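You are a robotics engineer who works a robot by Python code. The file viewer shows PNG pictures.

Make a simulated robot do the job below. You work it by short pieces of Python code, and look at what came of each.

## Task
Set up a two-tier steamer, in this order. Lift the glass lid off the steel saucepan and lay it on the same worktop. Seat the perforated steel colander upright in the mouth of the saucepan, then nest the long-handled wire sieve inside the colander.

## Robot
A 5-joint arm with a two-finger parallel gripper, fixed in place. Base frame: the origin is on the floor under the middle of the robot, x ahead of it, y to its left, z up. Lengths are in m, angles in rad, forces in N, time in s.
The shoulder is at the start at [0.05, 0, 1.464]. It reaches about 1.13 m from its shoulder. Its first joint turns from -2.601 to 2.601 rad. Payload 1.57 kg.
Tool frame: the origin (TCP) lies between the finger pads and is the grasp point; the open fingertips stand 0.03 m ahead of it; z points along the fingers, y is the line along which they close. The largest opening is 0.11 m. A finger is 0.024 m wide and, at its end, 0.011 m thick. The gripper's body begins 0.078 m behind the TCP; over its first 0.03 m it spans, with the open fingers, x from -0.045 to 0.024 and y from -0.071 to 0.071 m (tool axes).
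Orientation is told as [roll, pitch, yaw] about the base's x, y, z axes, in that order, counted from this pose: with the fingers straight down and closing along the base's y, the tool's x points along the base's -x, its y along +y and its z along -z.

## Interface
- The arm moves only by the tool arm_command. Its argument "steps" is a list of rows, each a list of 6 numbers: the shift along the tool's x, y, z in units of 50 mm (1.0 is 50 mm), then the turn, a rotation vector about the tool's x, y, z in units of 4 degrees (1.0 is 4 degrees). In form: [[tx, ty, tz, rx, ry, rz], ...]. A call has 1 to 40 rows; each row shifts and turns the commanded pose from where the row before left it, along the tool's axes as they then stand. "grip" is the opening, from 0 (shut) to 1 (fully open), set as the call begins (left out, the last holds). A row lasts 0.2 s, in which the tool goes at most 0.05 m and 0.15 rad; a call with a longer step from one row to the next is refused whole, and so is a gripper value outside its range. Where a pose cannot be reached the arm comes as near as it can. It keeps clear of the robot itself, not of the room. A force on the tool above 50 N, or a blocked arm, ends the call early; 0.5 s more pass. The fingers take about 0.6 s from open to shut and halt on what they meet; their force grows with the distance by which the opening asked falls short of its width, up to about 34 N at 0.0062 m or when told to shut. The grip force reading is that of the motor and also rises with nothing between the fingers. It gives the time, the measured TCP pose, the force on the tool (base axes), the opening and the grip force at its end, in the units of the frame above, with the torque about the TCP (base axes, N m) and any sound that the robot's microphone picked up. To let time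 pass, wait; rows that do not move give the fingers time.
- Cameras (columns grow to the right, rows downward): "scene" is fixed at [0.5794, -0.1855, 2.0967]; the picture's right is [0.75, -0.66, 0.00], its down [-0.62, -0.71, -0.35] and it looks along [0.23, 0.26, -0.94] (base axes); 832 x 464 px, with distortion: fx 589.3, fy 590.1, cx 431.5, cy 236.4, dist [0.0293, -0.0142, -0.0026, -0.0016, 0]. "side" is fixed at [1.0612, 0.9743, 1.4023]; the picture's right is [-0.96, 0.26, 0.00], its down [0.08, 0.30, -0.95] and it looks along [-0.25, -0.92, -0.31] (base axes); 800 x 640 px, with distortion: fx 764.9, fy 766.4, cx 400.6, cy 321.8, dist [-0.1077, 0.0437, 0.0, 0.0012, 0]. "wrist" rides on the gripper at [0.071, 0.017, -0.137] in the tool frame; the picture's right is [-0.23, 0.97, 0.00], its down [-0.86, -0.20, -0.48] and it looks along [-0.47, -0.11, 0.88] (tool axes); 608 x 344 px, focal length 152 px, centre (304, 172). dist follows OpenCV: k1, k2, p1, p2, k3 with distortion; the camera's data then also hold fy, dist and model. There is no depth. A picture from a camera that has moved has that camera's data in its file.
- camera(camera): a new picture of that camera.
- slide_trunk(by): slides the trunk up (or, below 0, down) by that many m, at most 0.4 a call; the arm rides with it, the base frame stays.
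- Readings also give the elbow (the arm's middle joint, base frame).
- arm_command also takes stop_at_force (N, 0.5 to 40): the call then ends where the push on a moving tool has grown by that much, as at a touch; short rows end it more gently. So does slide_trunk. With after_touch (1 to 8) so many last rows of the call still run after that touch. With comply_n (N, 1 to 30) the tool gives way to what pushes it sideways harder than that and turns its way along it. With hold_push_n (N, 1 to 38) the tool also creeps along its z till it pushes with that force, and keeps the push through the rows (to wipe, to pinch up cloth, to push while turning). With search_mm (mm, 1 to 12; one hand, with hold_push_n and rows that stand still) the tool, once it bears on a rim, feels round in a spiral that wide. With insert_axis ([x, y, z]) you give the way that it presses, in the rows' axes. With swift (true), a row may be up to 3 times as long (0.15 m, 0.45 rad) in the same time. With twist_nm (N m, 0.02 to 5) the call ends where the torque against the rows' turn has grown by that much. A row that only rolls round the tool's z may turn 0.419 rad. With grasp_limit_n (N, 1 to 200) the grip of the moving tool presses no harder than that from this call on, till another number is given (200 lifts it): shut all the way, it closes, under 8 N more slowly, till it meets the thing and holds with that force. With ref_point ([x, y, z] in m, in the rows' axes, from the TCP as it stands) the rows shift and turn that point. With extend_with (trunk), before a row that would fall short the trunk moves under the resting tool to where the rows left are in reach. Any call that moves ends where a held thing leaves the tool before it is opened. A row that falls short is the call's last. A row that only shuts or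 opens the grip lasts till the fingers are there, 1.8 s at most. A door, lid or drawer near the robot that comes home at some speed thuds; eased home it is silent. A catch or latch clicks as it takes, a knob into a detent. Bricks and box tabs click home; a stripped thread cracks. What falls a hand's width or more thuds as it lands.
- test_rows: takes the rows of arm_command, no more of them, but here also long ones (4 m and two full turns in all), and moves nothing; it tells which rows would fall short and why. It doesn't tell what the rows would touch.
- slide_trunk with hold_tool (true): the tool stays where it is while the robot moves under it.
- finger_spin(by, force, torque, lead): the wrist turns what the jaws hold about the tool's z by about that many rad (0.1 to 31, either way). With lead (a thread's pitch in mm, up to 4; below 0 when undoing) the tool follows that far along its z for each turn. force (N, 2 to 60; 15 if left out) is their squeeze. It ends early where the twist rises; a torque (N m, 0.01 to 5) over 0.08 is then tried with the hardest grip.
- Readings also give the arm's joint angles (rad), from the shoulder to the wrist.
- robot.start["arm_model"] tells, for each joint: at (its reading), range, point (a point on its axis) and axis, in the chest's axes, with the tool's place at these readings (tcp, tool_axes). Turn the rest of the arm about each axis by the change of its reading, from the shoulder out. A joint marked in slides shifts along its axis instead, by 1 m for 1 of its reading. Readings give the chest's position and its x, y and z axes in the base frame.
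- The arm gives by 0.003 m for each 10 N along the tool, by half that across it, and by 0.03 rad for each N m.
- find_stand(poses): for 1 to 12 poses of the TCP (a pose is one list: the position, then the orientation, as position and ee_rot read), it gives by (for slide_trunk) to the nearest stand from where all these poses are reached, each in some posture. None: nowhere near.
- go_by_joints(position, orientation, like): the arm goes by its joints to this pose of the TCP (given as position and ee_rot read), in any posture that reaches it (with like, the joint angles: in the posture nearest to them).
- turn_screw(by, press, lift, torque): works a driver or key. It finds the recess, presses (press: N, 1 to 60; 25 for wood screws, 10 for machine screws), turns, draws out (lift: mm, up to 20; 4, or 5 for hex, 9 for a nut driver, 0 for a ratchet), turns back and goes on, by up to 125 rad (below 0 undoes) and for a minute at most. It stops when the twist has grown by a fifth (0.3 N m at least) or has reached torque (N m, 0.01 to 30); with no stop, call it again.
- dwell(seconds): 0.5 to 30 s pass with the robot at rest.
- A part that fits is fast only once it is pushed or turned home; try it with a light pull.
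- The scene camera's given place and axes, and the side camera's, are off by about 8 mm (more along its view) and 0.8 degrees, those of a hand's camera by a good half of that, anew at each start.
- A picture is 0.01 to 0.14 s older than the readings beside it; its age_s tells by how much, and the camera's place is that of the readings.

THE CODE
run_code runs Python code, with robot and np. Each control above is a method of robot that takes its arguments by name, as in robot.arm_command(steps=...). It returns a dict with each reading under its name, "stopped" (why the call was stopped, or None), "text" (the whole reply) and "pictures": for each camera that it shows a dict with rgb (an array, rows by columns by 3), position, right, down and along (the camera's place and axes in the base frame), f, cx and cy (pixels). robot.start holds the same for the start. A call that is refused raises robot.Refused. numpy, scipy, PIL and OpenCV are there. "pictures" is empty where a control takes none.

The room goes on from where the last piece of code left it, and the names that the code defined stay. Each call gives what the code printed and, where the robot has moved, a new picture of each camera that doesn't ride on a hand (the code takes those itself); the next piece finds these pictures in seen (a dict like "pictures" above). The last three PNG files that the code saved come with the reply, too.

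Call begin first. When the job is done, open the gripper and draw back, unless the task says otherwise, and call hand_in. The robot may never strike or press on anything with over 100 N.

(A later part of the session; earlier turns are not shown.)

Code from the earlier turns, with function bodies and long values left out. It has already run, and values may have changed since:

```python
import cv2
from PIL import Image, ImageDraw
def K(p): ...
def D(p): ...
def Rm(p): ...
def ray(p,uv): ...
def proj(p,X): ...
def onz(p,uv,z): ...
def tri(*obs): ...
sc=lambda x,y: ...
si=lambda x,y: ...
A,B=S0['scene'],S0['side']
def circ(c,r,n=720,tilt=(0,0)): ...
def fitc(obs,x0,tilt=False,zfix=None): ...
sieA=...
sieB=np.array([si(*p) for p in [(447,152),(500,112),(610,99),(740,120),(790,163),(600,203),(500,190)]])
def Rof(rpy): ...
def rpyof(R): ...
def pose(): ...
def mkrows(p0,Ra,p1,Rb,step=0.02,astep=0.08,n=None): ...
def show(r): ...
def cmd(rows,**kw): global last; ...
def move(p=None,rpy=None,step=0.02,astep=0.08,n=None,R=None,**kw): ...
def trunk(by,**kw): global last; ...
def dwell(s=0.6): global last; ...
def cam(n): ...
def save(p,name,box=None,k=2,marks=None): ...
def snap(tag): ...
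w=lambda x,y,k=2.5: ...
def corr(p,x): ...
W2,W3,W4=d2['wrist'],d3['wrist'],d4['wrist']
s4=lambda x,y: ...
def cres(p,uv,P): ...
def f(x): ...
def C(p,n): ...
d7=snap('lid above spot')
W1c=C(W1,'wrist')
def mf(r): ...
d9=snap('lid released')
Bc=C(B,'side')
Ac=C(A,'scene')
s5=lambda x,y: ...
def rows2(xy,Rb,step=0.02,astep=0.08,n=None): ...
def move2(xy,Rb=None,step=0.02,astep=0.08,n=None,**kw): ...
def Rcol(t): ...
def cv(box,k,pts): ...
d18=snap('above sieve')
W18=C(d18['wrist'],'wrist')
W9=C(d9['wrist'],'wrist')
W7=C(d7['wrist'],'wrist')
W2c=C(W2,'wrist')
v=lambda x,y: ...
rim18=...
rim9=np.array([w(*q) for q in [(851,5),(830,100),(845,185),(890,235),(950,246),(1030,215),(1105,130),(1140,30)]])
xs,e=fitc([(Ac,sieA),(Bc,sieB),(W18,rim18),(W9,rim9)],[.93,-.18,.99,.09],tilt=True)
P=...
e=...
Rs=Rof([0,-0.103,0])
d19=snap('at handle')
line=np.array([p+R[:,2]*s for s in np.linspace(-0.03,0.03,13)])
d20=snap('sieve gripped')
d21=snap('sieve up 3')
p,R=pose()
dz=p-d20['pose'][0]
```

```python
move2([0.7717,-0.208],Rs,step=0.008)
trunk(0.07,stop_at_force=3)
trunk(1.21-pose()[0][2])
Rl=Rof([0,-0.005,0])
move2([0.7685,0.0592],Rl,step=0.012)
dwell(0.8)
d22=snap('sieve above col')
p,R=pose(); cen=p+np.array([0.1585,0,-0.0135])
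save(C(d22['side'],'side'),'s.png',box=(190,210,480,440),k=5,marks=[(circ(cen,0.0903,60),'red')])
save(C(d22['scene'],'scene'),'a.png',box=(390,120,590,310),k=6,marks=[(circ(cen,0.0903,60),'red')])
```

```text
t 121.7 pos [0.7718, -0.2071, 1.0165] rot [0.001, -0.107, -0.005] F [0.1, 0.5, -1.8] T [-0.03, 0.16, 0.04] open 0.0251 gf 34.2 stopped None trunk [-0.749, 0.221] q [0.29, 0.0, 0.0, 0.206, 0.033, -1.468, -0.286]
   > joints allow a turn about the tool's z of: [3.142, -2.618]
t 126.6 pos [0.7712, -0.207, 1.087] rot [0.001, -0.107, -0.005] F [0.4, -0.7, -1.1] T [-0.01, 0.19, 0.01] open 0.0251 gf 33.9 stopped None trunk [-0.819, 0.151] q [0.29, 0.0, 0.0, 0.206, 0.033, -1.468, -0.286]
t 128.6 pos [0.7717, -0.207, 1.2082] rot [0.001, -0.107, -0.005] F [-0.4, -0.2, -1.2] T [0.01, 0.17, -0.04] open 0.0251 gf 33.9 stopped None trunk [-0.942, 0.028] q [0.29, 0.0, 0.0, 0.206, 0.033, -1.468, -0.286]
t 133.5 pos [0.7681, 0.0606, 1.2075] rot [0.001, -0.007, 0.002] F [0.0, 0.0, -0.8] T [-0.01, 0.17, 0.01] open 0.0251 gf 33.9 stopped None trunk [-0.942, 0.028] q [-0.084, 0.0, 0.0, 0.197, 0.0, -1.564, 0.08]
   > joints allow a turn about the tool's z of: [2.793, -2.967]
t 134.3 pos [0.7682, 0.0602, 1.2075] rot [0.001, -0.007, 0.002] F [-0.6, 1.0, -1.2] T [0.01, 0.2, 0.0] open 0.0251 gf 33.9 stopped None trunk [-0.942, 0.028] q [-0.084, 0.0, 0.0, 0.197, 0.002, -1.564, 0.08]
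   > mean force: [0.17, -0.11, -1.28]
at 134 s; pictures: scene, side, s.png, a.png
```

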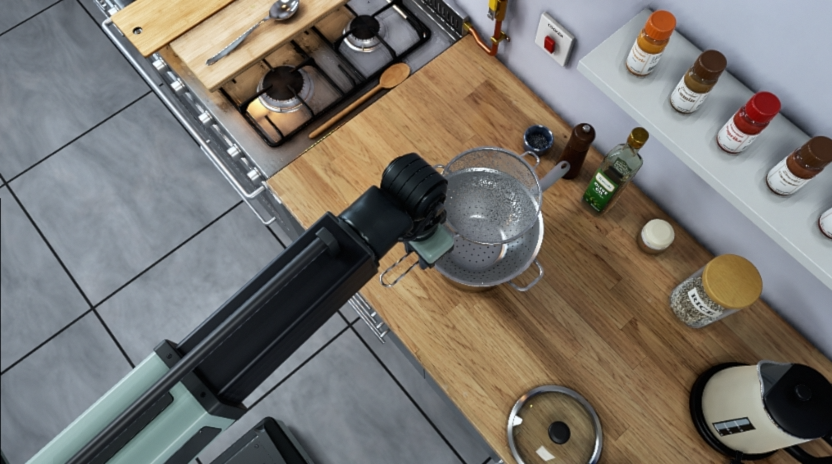

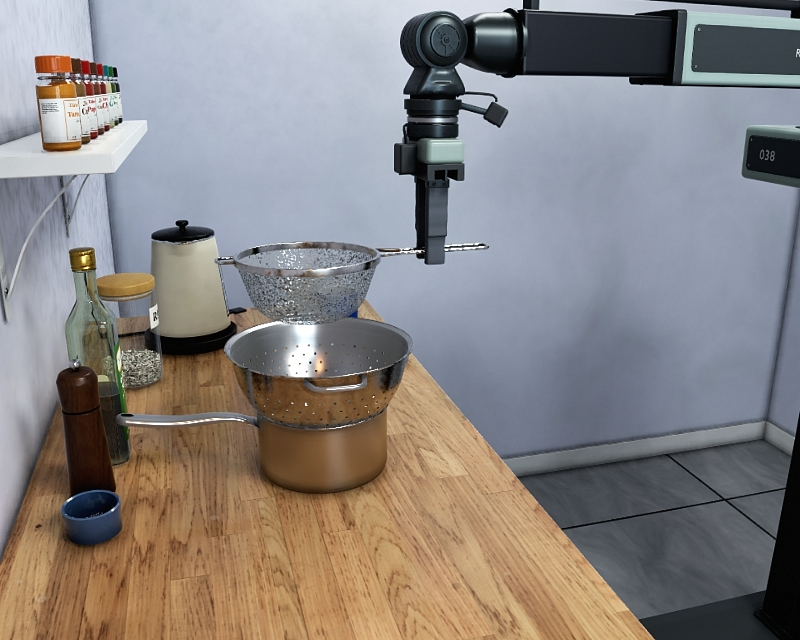

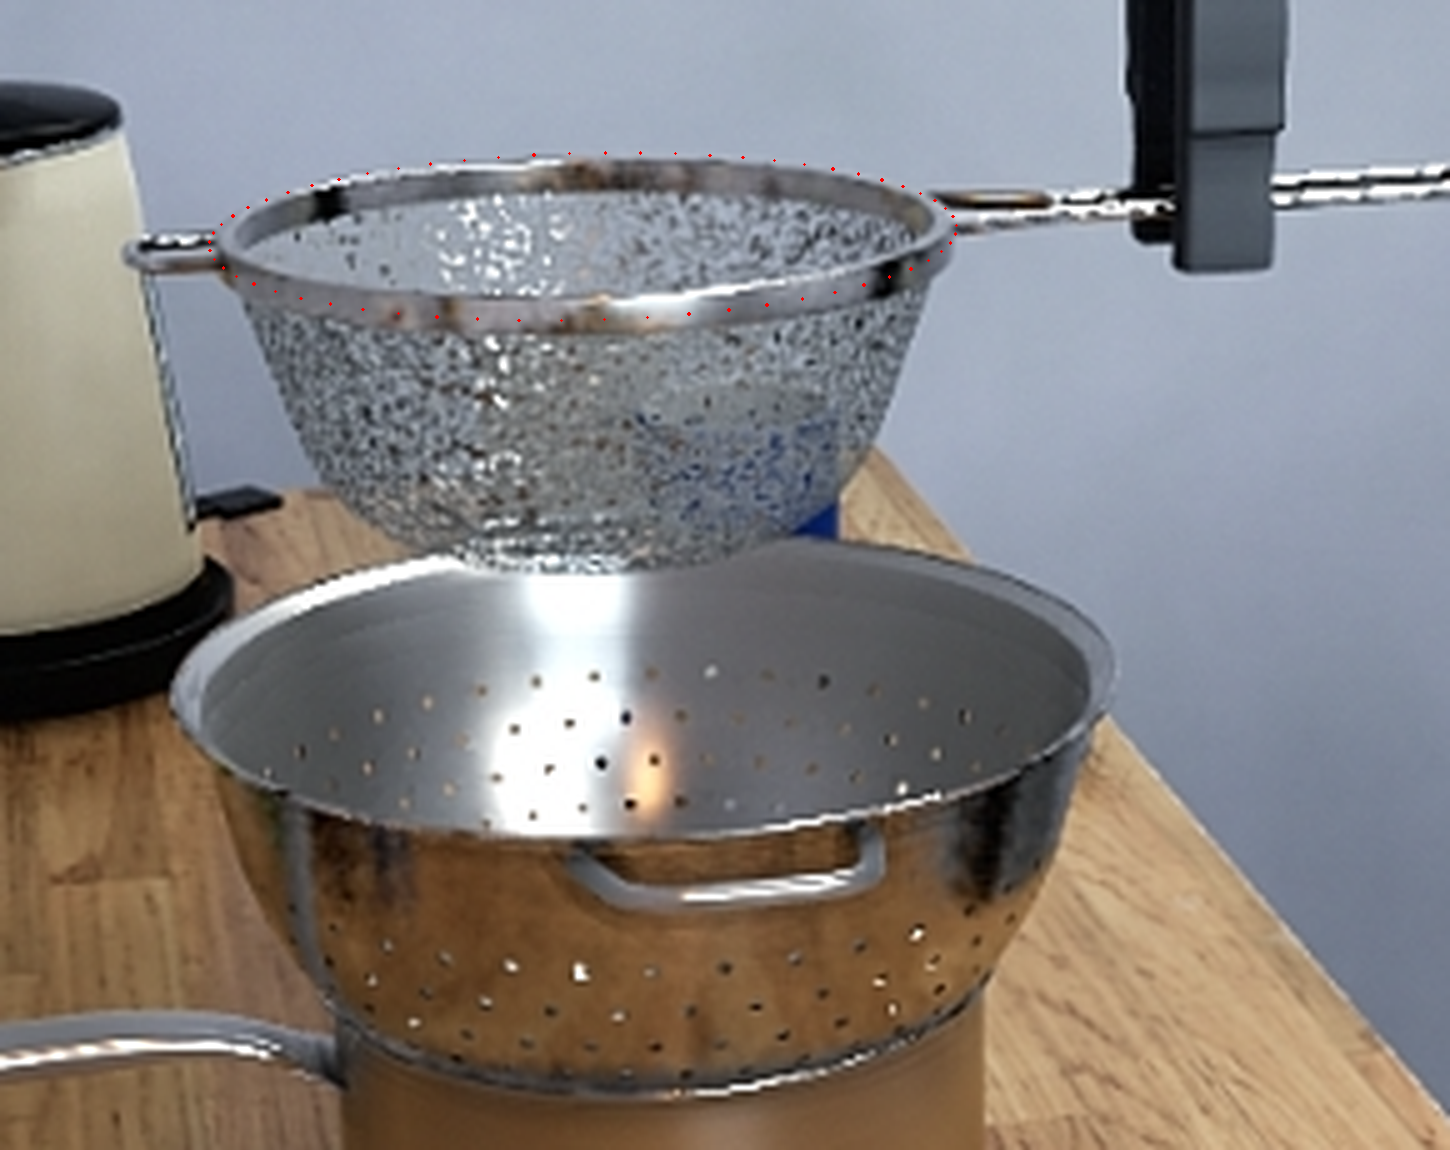

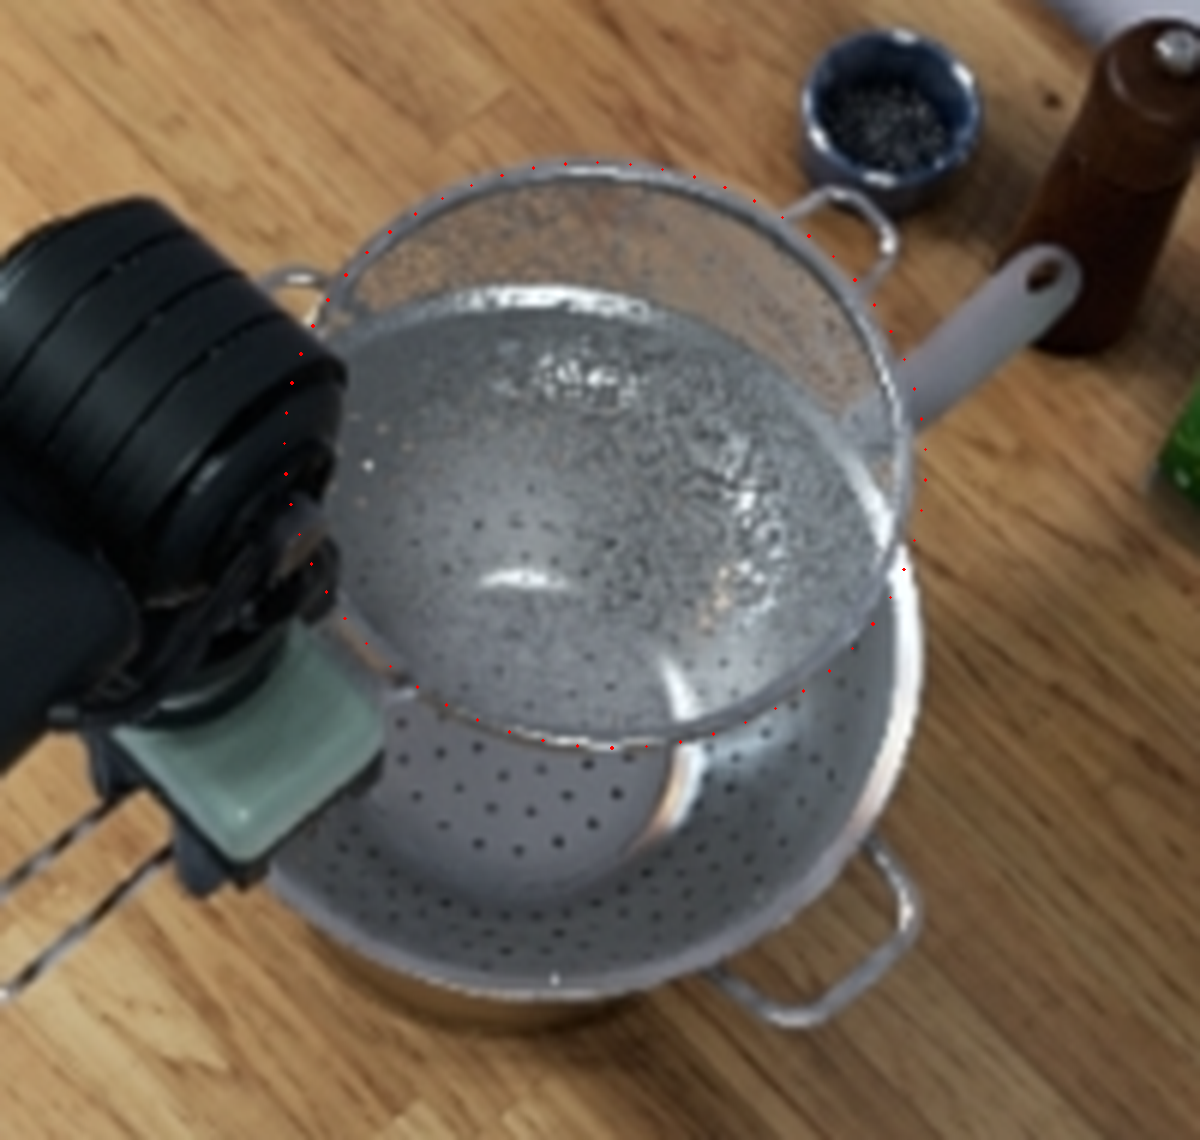

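```python
a_=cv((390,120),6,[(325,292),(400,215),(500,167),(600,156),(720,182),(830,258),(890,345),(916,450),(895,570),(820,675),(700,737),(600,750),(500,735),(400,680)])
b_=cv((190,210),5,[(214,247),(250,212),(330,182),(450,163),(600,156),(780,162),(890,182),(958,225),(890,268),(760,294),(600,304),(450,303),(300,286)])
xs2,e=fitc([(Ac,a_),(Bc,b_)],[*cen,0.09],tilt=True); print(xs2,e, 'rel',xs2[:3]-p)
hk=tri((Ac,cv((390,120),6,[(870,205)])[0]),(Bc,cv((190,210),5,[(130,253)])[0])); print('hook',hk)
print('hook side ray at y=.06')
d=ray(Bc,cv((190,210),5,[(122,253),(985,213),(1130,205)])); o=Bc['position']; print(o+d*((xs2[1]-o[1])/d[:,1])[:,None])
trunk(-0.085)
dwell(0.5)
d23=snap('sieve half in')
save(C(d23['side'],'side'),'s.png',box=(190,240,480,440),k=5)
save(C(d23['scene'],'scene'),'a.png',box=(390,120,590,310),k=6)
```

```text
[ 0.9254  0.0614  1.1953  0.0902  0.0238 -0.0027] 0.3687305283778771 rel [ 0.1572  0.0012 -0.0122]
hook (array([1.0359, 0.0647, 1.1956]), [np.float64(8.804535729707414e-06), np.float64(8.804535730309318e-06)])
hook side ray at y=.06
[[1.0377 0.0614 1.195 ]
 [0.8266 0.0614 1.1926]
 [0.7889 0.0614 1.1926]]
t 135.9 pos [0.766, 0.06, 1.1233] rot [0.001, -0.007, 0.002] F [0.4, -0.2, -1.3] T [0.0, 0.18, -0.01] open 0.0251 gf 34.2 stopped None trunk [-0.857, 0.113] q [-0.082, 0.0, 0.0, 0.197, 0.002, -1.562, 0.079]
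t 136.4 pos [0.7661, 0.06, 1.1233] rot [0.001, -0.007, 0.002] F [0.6, -0.4, -1.6] T [0.02, 0.17, 0.0] open 0.0251 gf 33.0 stopped None trunk [-0.857, 0.113] q [-0.082, 0.0, 0.0, 0.197, 0.002, -1.562, 0.079]
   > mean force: [-0.43, 0.47, -1.32]
at 136 s; pictures: scene, side, s.png, a.png
```

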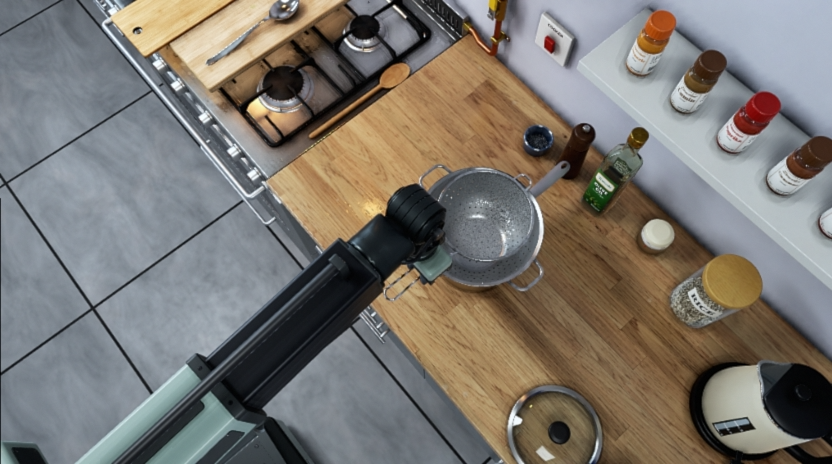

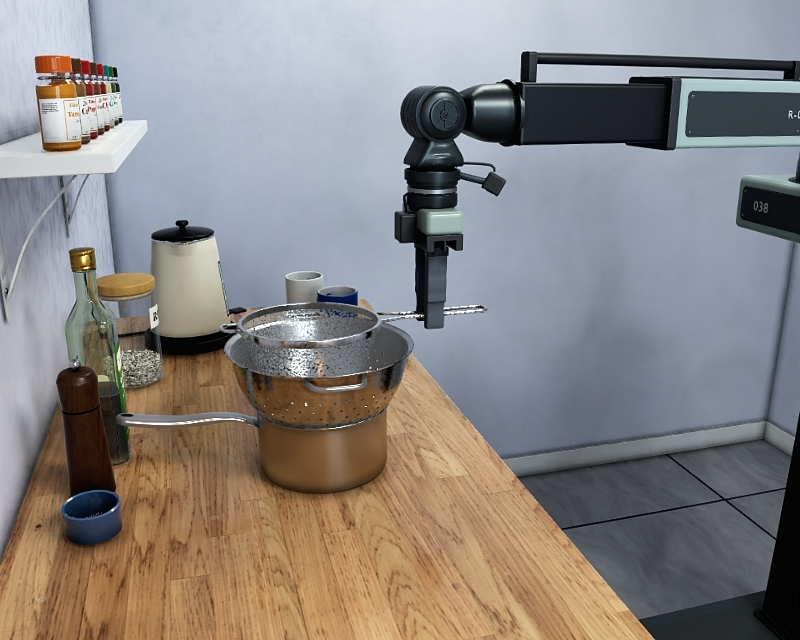

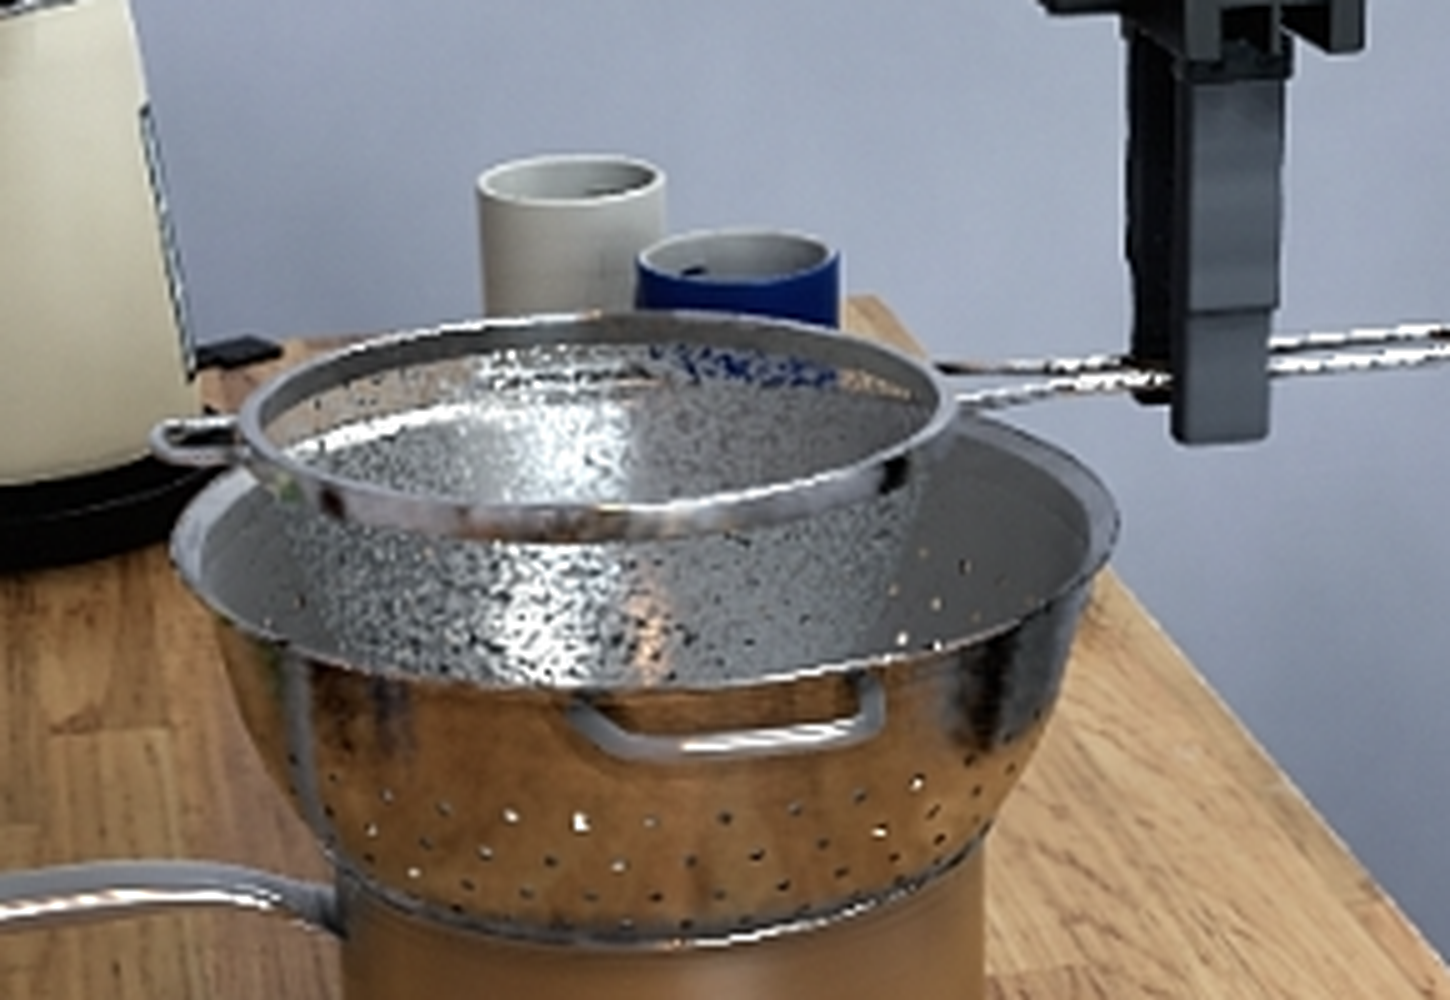

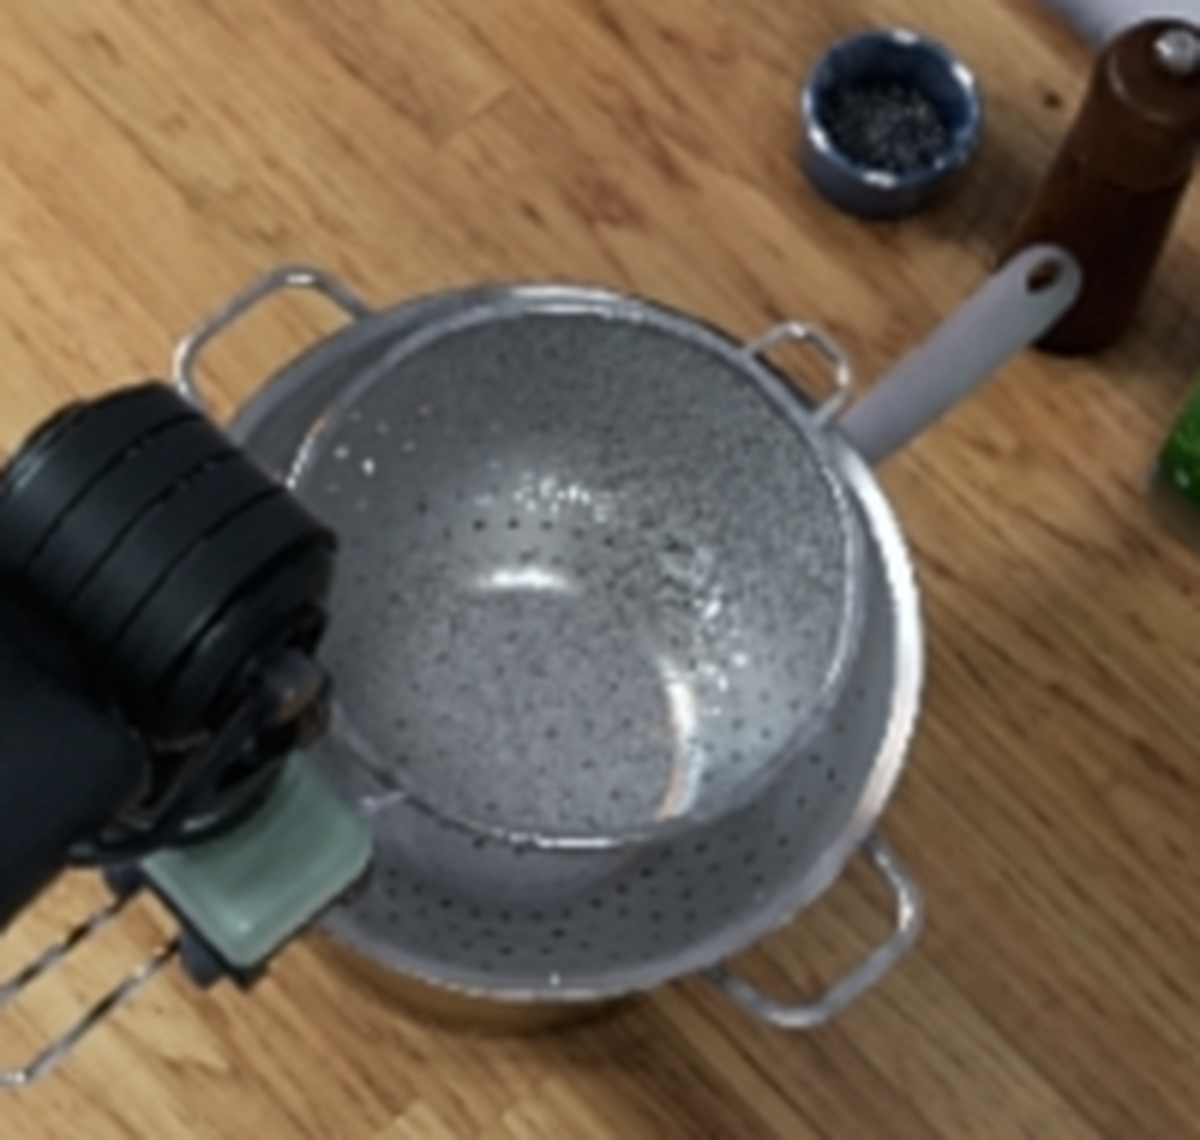

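```python
Rl2=Rof([-0.018,-0.005,0])
move2([0.7695,0.0585],Rl2,n=3)
trunk(1.102-pose()[0][2],stop_at_force=2)
dwell(0.5)
for i in range(14):
    trunk(-0.001); r=dwell(0.6); F=mf(r)
    if F[2]>-0.5 or r['ft_torque'][1]<0.06: break
d24=snap('sieve touch')
save(C(d24['side'],'side'),'s.png',box=(190,270,490,440),k=5)
save(C(d24['scene'],'scene'),'a.png',box=(380,140,580,320),k=6)
```

```text
t 137.4 pos [0.771, 0.0579, 1.1243] rot [-0.016, -0.003, 0.003] F [0.7, -0.6, -1.9] T [0.02, 0.13, -0.02] open 0.0251 gf 34.2 stopped None trunk [-0.857, 0.113] q [-0.086, 0.0, 0.0, 0.202, -0.016, -1.567, 0.082]
   > joints allow a turn about the tool's z of: [2.793, -2.967]
t 139.2 pos [0.7722, 0.0586, 1.1012] rot [-0.016, -0.003, 0.003] F [0.2, -0.3, -1.6] T [0.0, 0.18, 0.03] open 0.0251 gf 34.0 stopped None trunk [-0.834, 0.136] q [-0.086, 0.0, 0.0, 0.202, -0.016, -1.567, 0.082]
t 139.8 pos [0.7721, 0.0586, 1.1015] rot [-0.016, -0.003, 0.003] F [0.2, 0.6, -1.0] T [0.0, 0.16, -0.04] open 0.0251 gf 34.8 stopped None trunk [-0.834, 0.136] q [-0.086, 0.0, 0.0, 0.202, -0.016, -1.567, 0.082]
   > mean force: [-0.29, -0.19, -1.39]
t 140.3 pos [0.7705, 0.0584, 1.101] rot [-0.016, -0.003, 0.003] F [-0.2, -0.2, -1.0] T [0.01, 0.18, 0.01] open 0.0251 gf 34.1 stopped None trunk [-0.833, 0.137] q [-0.086, 0.0, 0.0, 0.202, -0.016, -1.567, 0.082]
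t 140.9 pos [0.7705, 0.0584, 1.1011] rot [-0.016, -0.003, 0.003] F [-0.7, 0.7, -1.2] T [0.0, 0.13, 0.05] open 0.0251 gf 34.0 stopped None trunk [-0.833, 0.137] q [-0.086, 0.0, 0.0, 0.202, -0.016, -1.567, 0.082]
   > mean force: [-0.32, 0.27, -1.48]
t 141.4 pos [0.7705, 0.0584, 1.1011] rot [-0.016, -0.003, 0.003] F [0.0, 0.1, -1.1] T [0.0, 0.16, -0.01] open 0.0251 gf 34.3 stopped None trunk [-0.832, 0.138] q [-0.086, 0.0, 0.0, 0.202, -0.016, -1.567, 0.082]
t 142.0 pos [0.7705, 0.0584, 1.1011] rot [-0.016, -0.003, 0.003] F [-0.4, 0.1, -1.3] T [-0.02, 0.23, 0.0] open 0.0251 gf 33.6 stopped None trunk [-0.832, 0.138] q [-0.086, 0.0, 0.0, 0.202, -0.016, -1.567, 0.082]
   > mean force: [0.05, 0.26, -1.52]
t 142.5 pos [0.7715, 0.0575, 1.0991] rot [-0.016, -0.003, 0.003] F [0.1, -0.1, -2.0] T [0.02, 0.18, 0.0] open 0.0251 gf 34.1 stopped None trunk [-0.831, 0.139] q [-0.086, 0.0, 0.0, 0.202, -0.016, -1.567, 0.082]
t 143.1 pos [0.7714, 0.0574, 1.0993] rot [-0.016, -0.003, 0.003] F [-0.2, 0.0, -1.4] T [0.0, 0.15, -0.03] open 0.0251 gf 34.0 stopped None trunk [-0.831, 0.139] q [-0.086, 0.0, 0.0, 0.202, -0.016, -1.567, 0.082]
   > mean force: [-0.28, 0.16, -1.57]
t 143.7 pos [0.7707, 0.0585, 1.0978] rot [-0.016, -0.005, 0.003] F [-0.4, 0.1, -1.4] T [0.01, 0.12, 0.02] open 0.0251 gf 33.9 stopped None trunk [-0.83, 0.14] q [-0.086, 0.0, 0.0, 0.202, -0.016, -1.566, 0.082]
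t 144.2 pos [0.7707, 0.0586, 1.0978] rot [-0.016, -0.003, 0.003] F [-0.2, -0.7, -1.8] T [-0.02, 0.18, -0.04] open 0.0251 gf 33.9 stopped None trunk [-0.83, 0.14] q [-0.086, 0.0, 0.0, 0.202, -0.016, -1.567, 0.082]
   > mean force: [-0.17, 0.22, -0.83]
t 144.8 pos [0.7711, 0.0591, 1.097] rot [-0.014, -0.013, 0.004] F [0.2, 0.0, 2.1] T [0.0, -0.16, -0.01] open 0.0251 gf 34.1 stopped None trunk [-0.829, 0.141] q [-0.086, 0.0, 0.0, 0.201, -0.016, -1.56, 0.082]
t 145.4 pos [0.7711, 0.0592, 1.0969] rot [-0.014, -0.014, 0.004] F [0.4, -0.7, 2.1] T [0.0, -0.04, 0.03] open 0.0251 gf 34.3 stopped None trunk [-0.829, 0.141] q [-0.086, 0.0, 0.0, 0.201, -0.016, -1.56, 0.082]
   > mean force: [0.0, 0.08, 2.19]
at 145 s; pictures: scene, side, s.png, a.png
```

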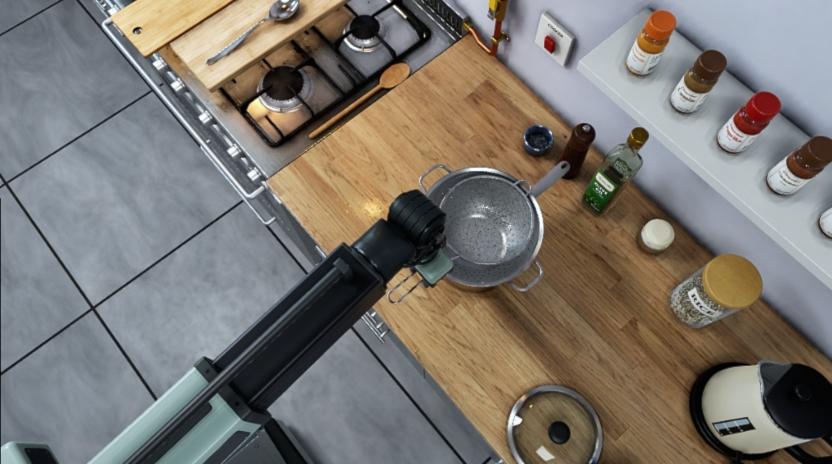

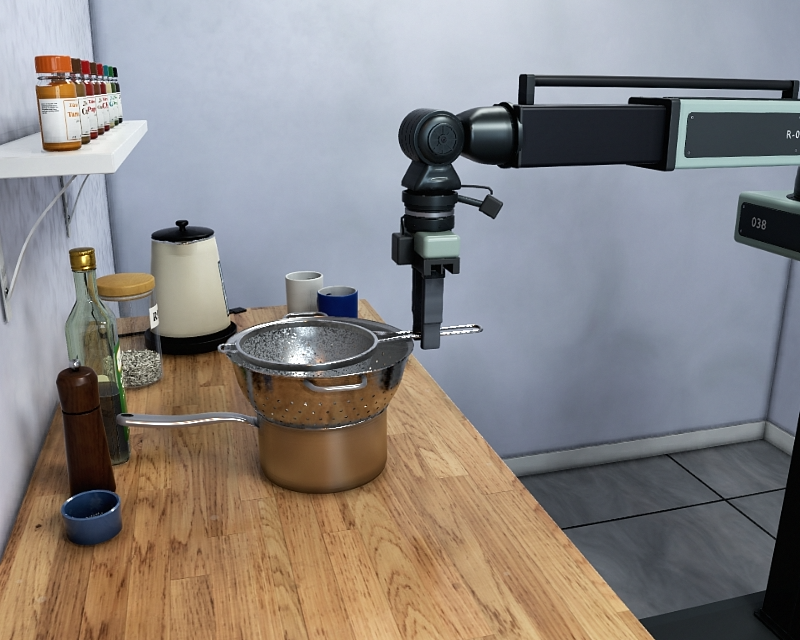

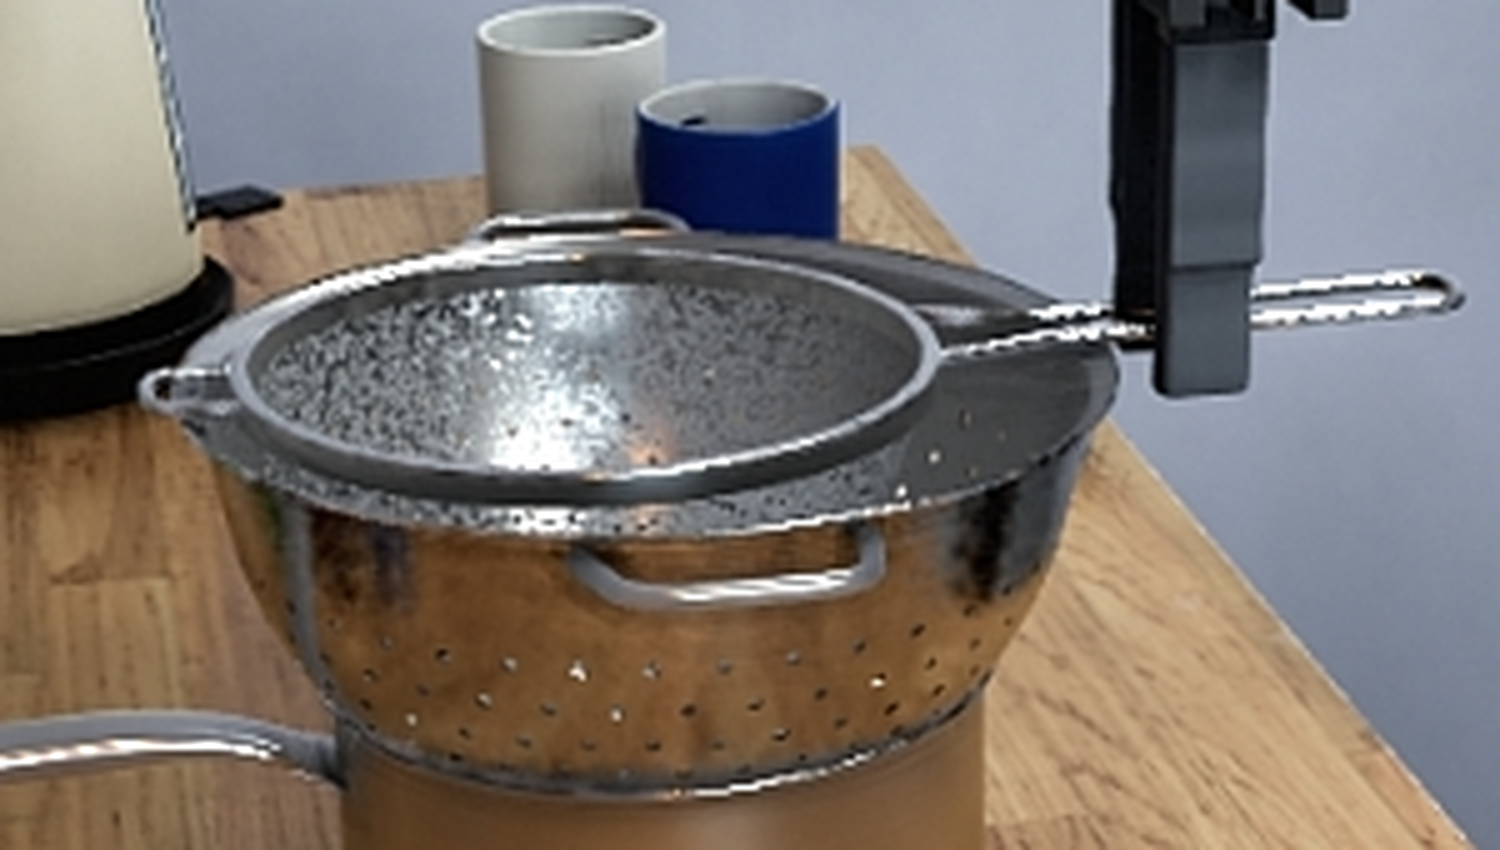

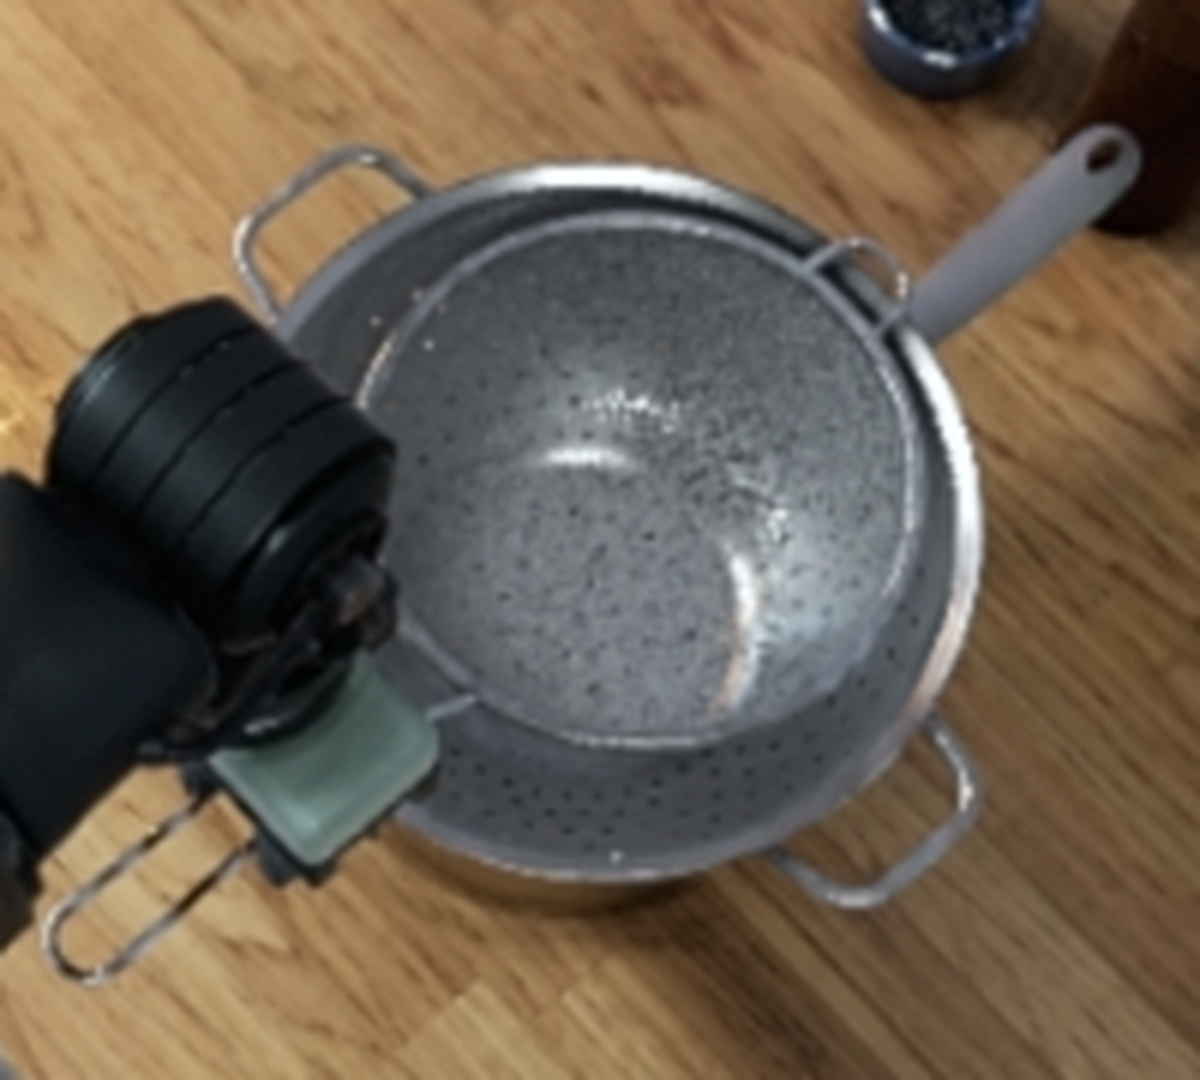

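```python
cmd([[0]*6]*3,grip=0.29)
cmd([[0]*6]*4,grip=0.55)
r=trunk(0.04,stop_at_force=2)
if not r['stopped']: trunk(0.08)
dwell(1.5)
d25=snap('sieve released')
save(C(d25['side'],'side'),'s.png',box=(190,270,500,510),k=4.5)
save(C(d25['scene'],'scene'),'a.png',box=(380,140,580,320),k=6)
save(d25['wrist'],'w.png',k=2.5)
```

```text
t 146.6 pos [0.7715, 0.0592, 1.0968] rot [-0.015, 0.003, 0.004] F [-0.5, -0.4, 0.4] T [0.0, -0.01, 0.02] open 0.0324 gf 0.1 stopped None trunk [-0.829, 0.141] q [-0.086, 0.0, 0.0, 0.204, -0.016, -1.573, 0.082]
   > mean force: [0.04, 0.16, 0.99]
   > joints allow a turn about the tool's z of: [2.793, -2.967]
t 148.0 pos [0.7716, 0.0592, 1.0968] rot [-0.015, 0.003, 0.004] F [-0.4, 0.2, 0.1] T [-0.02, 0.0, -0.01] open 0.0602 gf 0.1 stopped None trunk [-0.829, 0.141] q [-0.086, 0.0, 0.0, 0.204, -0.016, -1.573, 0.082]
   > mean force: [0.17, 0.13, 0.14]
   > joints allow a turn about the tool's z of: [2.793, -2.967]
t 151.0 pos [0.7719, 0.0588, 1.1352] rot [-0.015, 0.003, 0.004] F [0.4, -0.3, -0.3] T [0.0, -0.03, 0.02] open 0.0602 gf 0.0 stopped None trunk [-0.869, 0.101] q [-0.087, 0.0, 0.0, 0.204, -0.016, -1.573, 0.082]
t 152.5 pos [0.7711, 0.0586, 1.2175] rot [-0.015, 0.003, 0.004] F [-0.5, -0.1, -0.4] T [0.01, 0.0, 0.02] open 0.0602 gf 0.0 stopped None trunk [-0.949, 0.021] q [-0.086, 0.0, 0.0, 0.204, -0.016, -1.573, 0.082]
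t 154.0 pos [0.7709, 0.0586, 1.2176] rot [-0.015, 0.003, 0.004] F [0.4, 0.1, -0.3] T [0.0, 0.0, -0.03] open 0.0602 gf 0.1 stopped None trunk [-0.949, 0.021] q [-0.086, 0.0, 0.0, 0.204, -0.016, -1.573, 0.082]
   > mean force: [0.07, 0.26, 0.12]
at 154 s; pictures: scene, side, s.png, a.png, w.png
```

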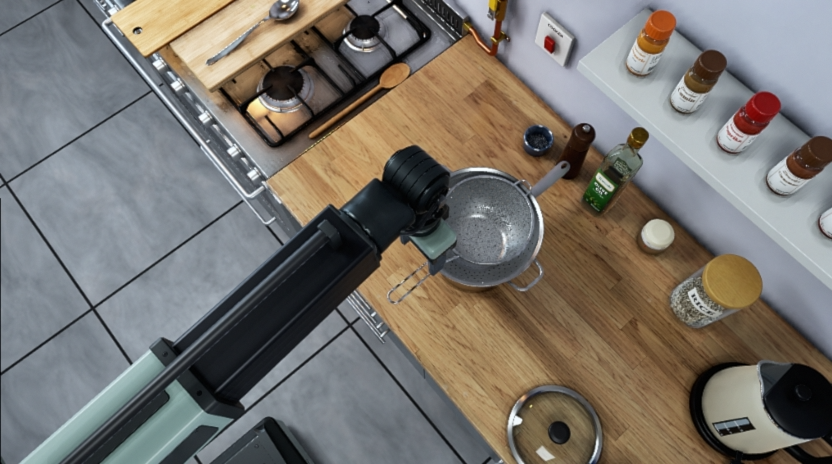

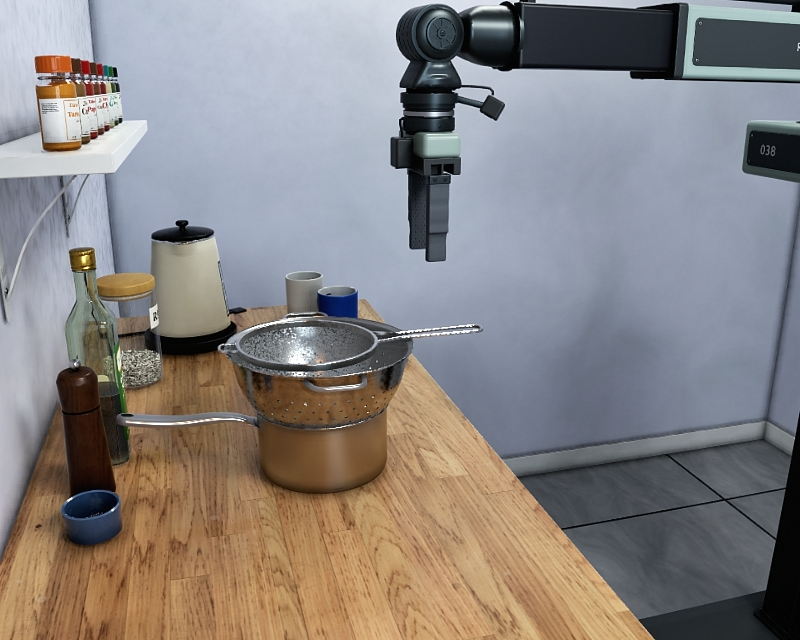

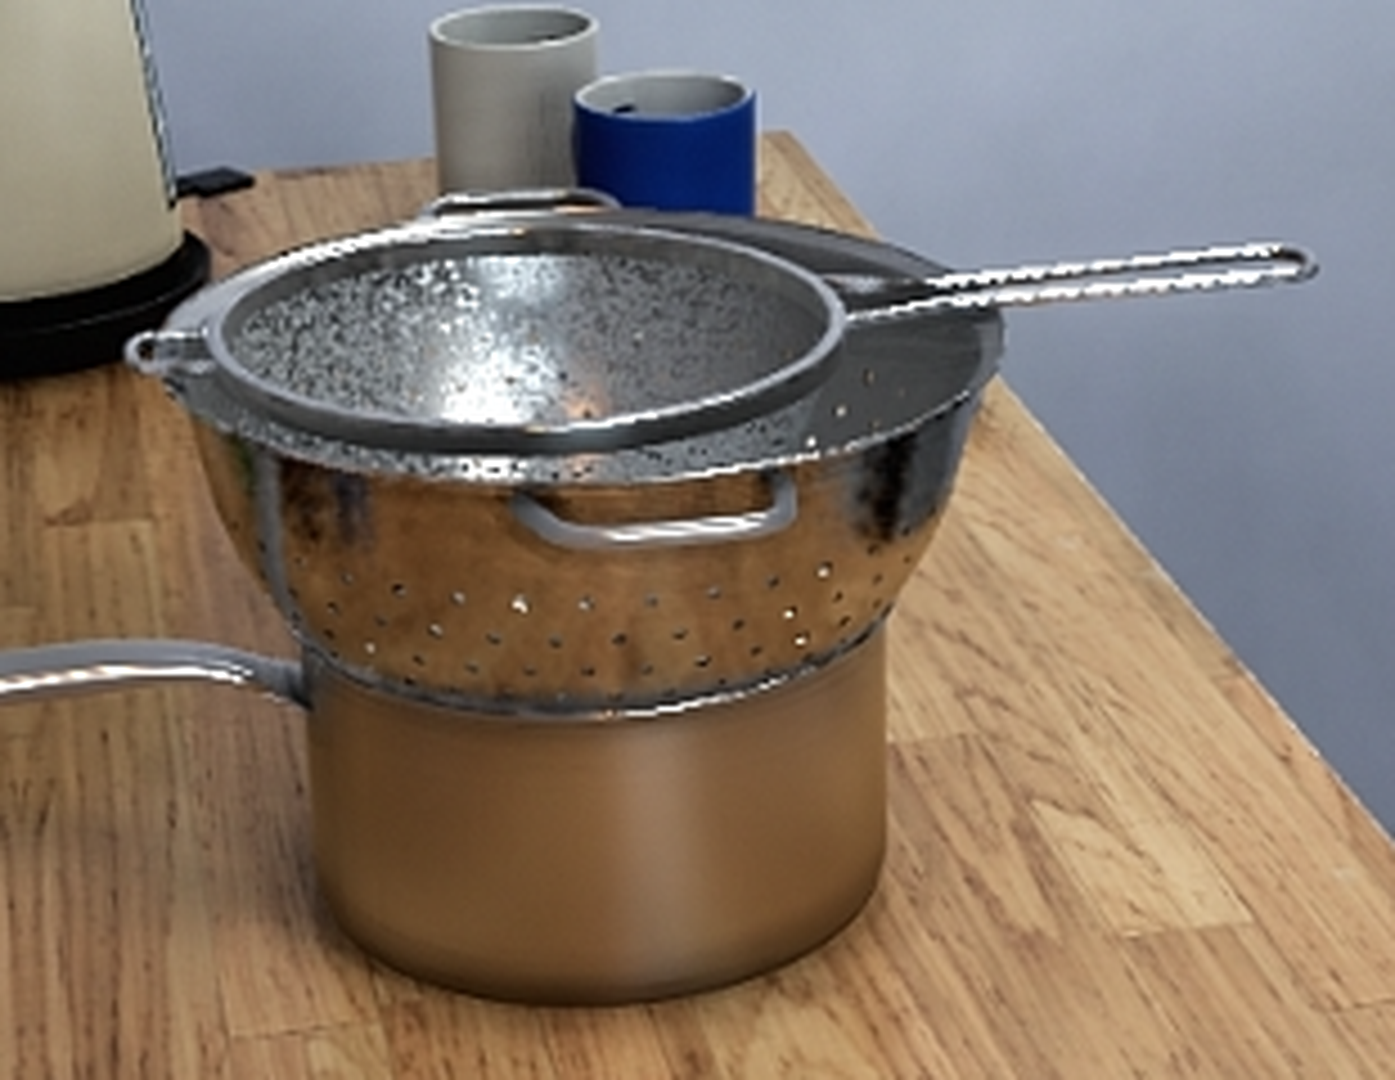

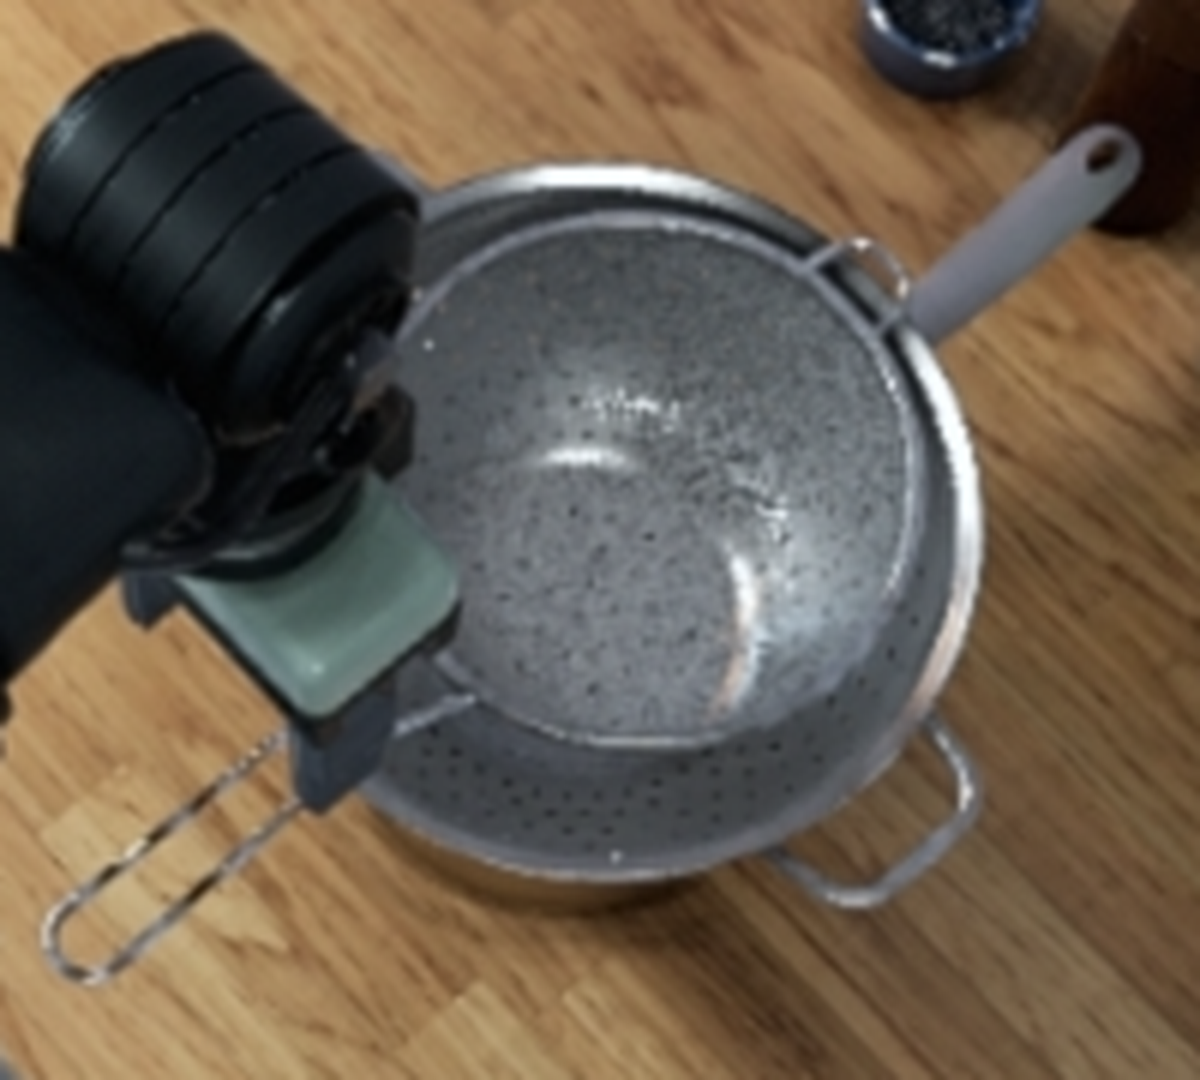

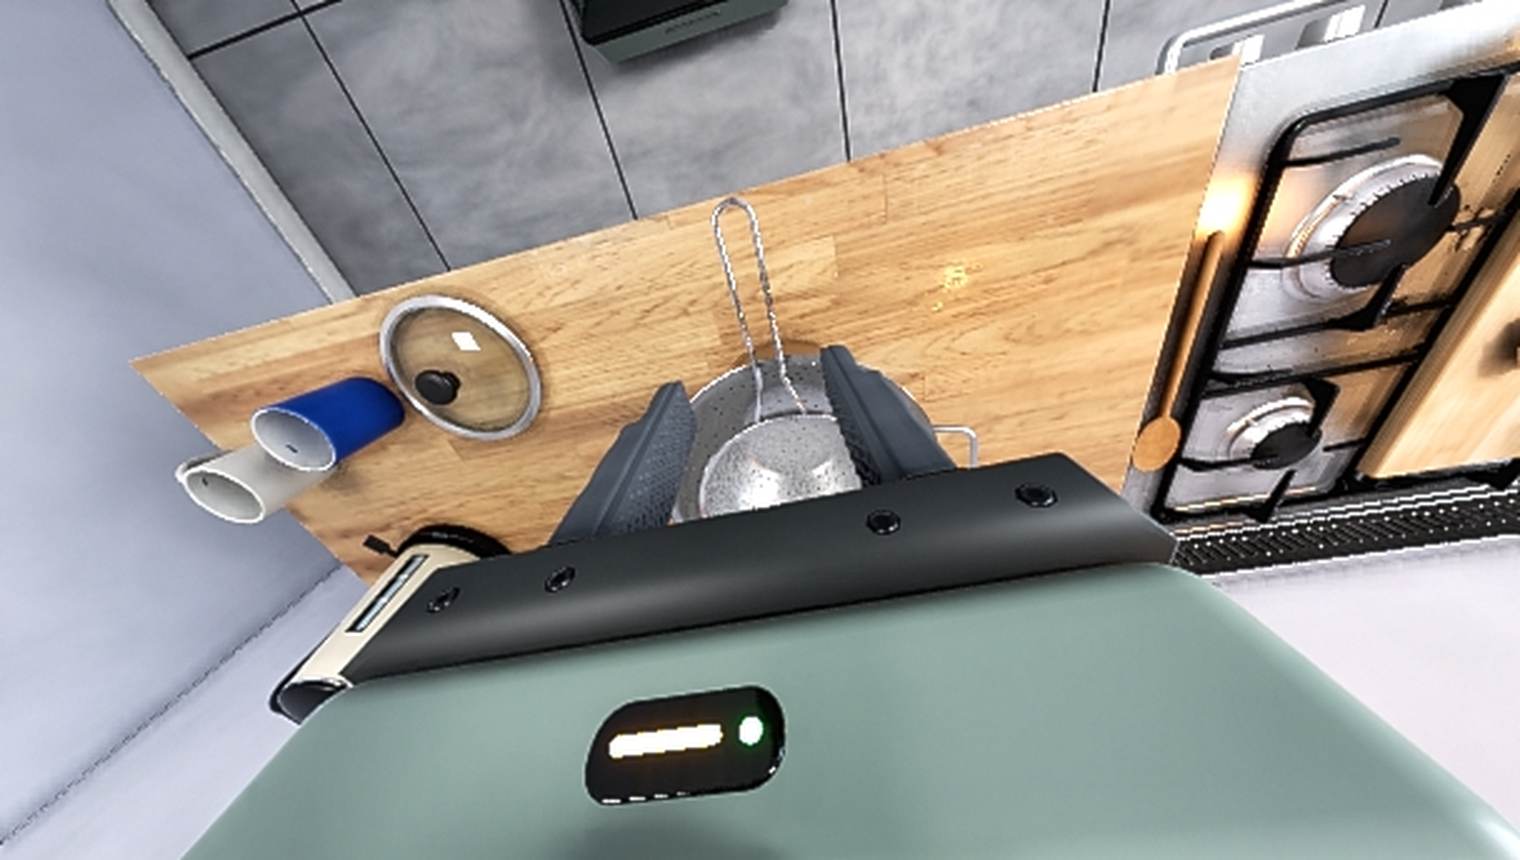

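```python
move2([0.53,-0.41],Rof([0,0,0]),step=0.03,grip=1.0)
dwell(6)
d26=snap('final')
a0=A['rgb'].astype(float); a1=d26['scene']['rgb'].astype(float)
df=np.clip(np.abs(cv2.GaussianBlur(a0,(0,0),1)-cv2.GaussianBlur(a1,(0,0),1))*4,0,255).astype(np.uint8)
Image.fromarray(df).save('diff.png')
save(C(d26['scene'],'scene'),'a.png',box=(370,130,640,464),k=4)
for n,box in (('side',(210,305,490,500)),):
    u=cv2.GaussianBlur(d25[n]['rgb'].astype(float),(0,0),1);v_=cv2.GaussianBlur(d26[n]['rgb'].astype(float),(0,0),1)
    g=lambda im:cv2.cvtColor(im[box[1]:box[3],box[0]:box[2]].astype(np.float32),cv2.COLOR_RGB2GRAY)
    print('shift px since release',cv2.phaseCorrelate(g(u),g(v_)))
```

```text
t 158.2 pos [0.5271, -0.4082, 1.2169] rot [-0.001, -0.009, -0.001] F [0.2, 0.2, -0.6] T [0.02, -0.01, 0.02] open 0.1099 gf 0.1 stopped None trunk [-0.949, 0.021] q [0.712, 0.0, 0.0, 0.106, 0.005, -1.564, -0.71]
   > joints allow a turn about the tool's z of: [3.665, -2.269]
t 164.2 pos [0.5272, -0.4081, 1.2169] rot [-0.002, -0.009, -0.001] F [-0.3, 0.0, 0.7] T [-0.01, 0.02, -0.05] open 0.1099 gf 0.0 stopped None trunk [-0.949, 0.021] q [0.71, 0.0, 0.0, 0.105, 0.005, -1.564, -0.709]
   > mean force: [0.06, -0.04, -0.11]
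shift px since release ((0.017548894109722823, -0.010980418137563674), 0.9615084087848663)
at 164 s; pictures: scene, side, diff.png, a.png
```

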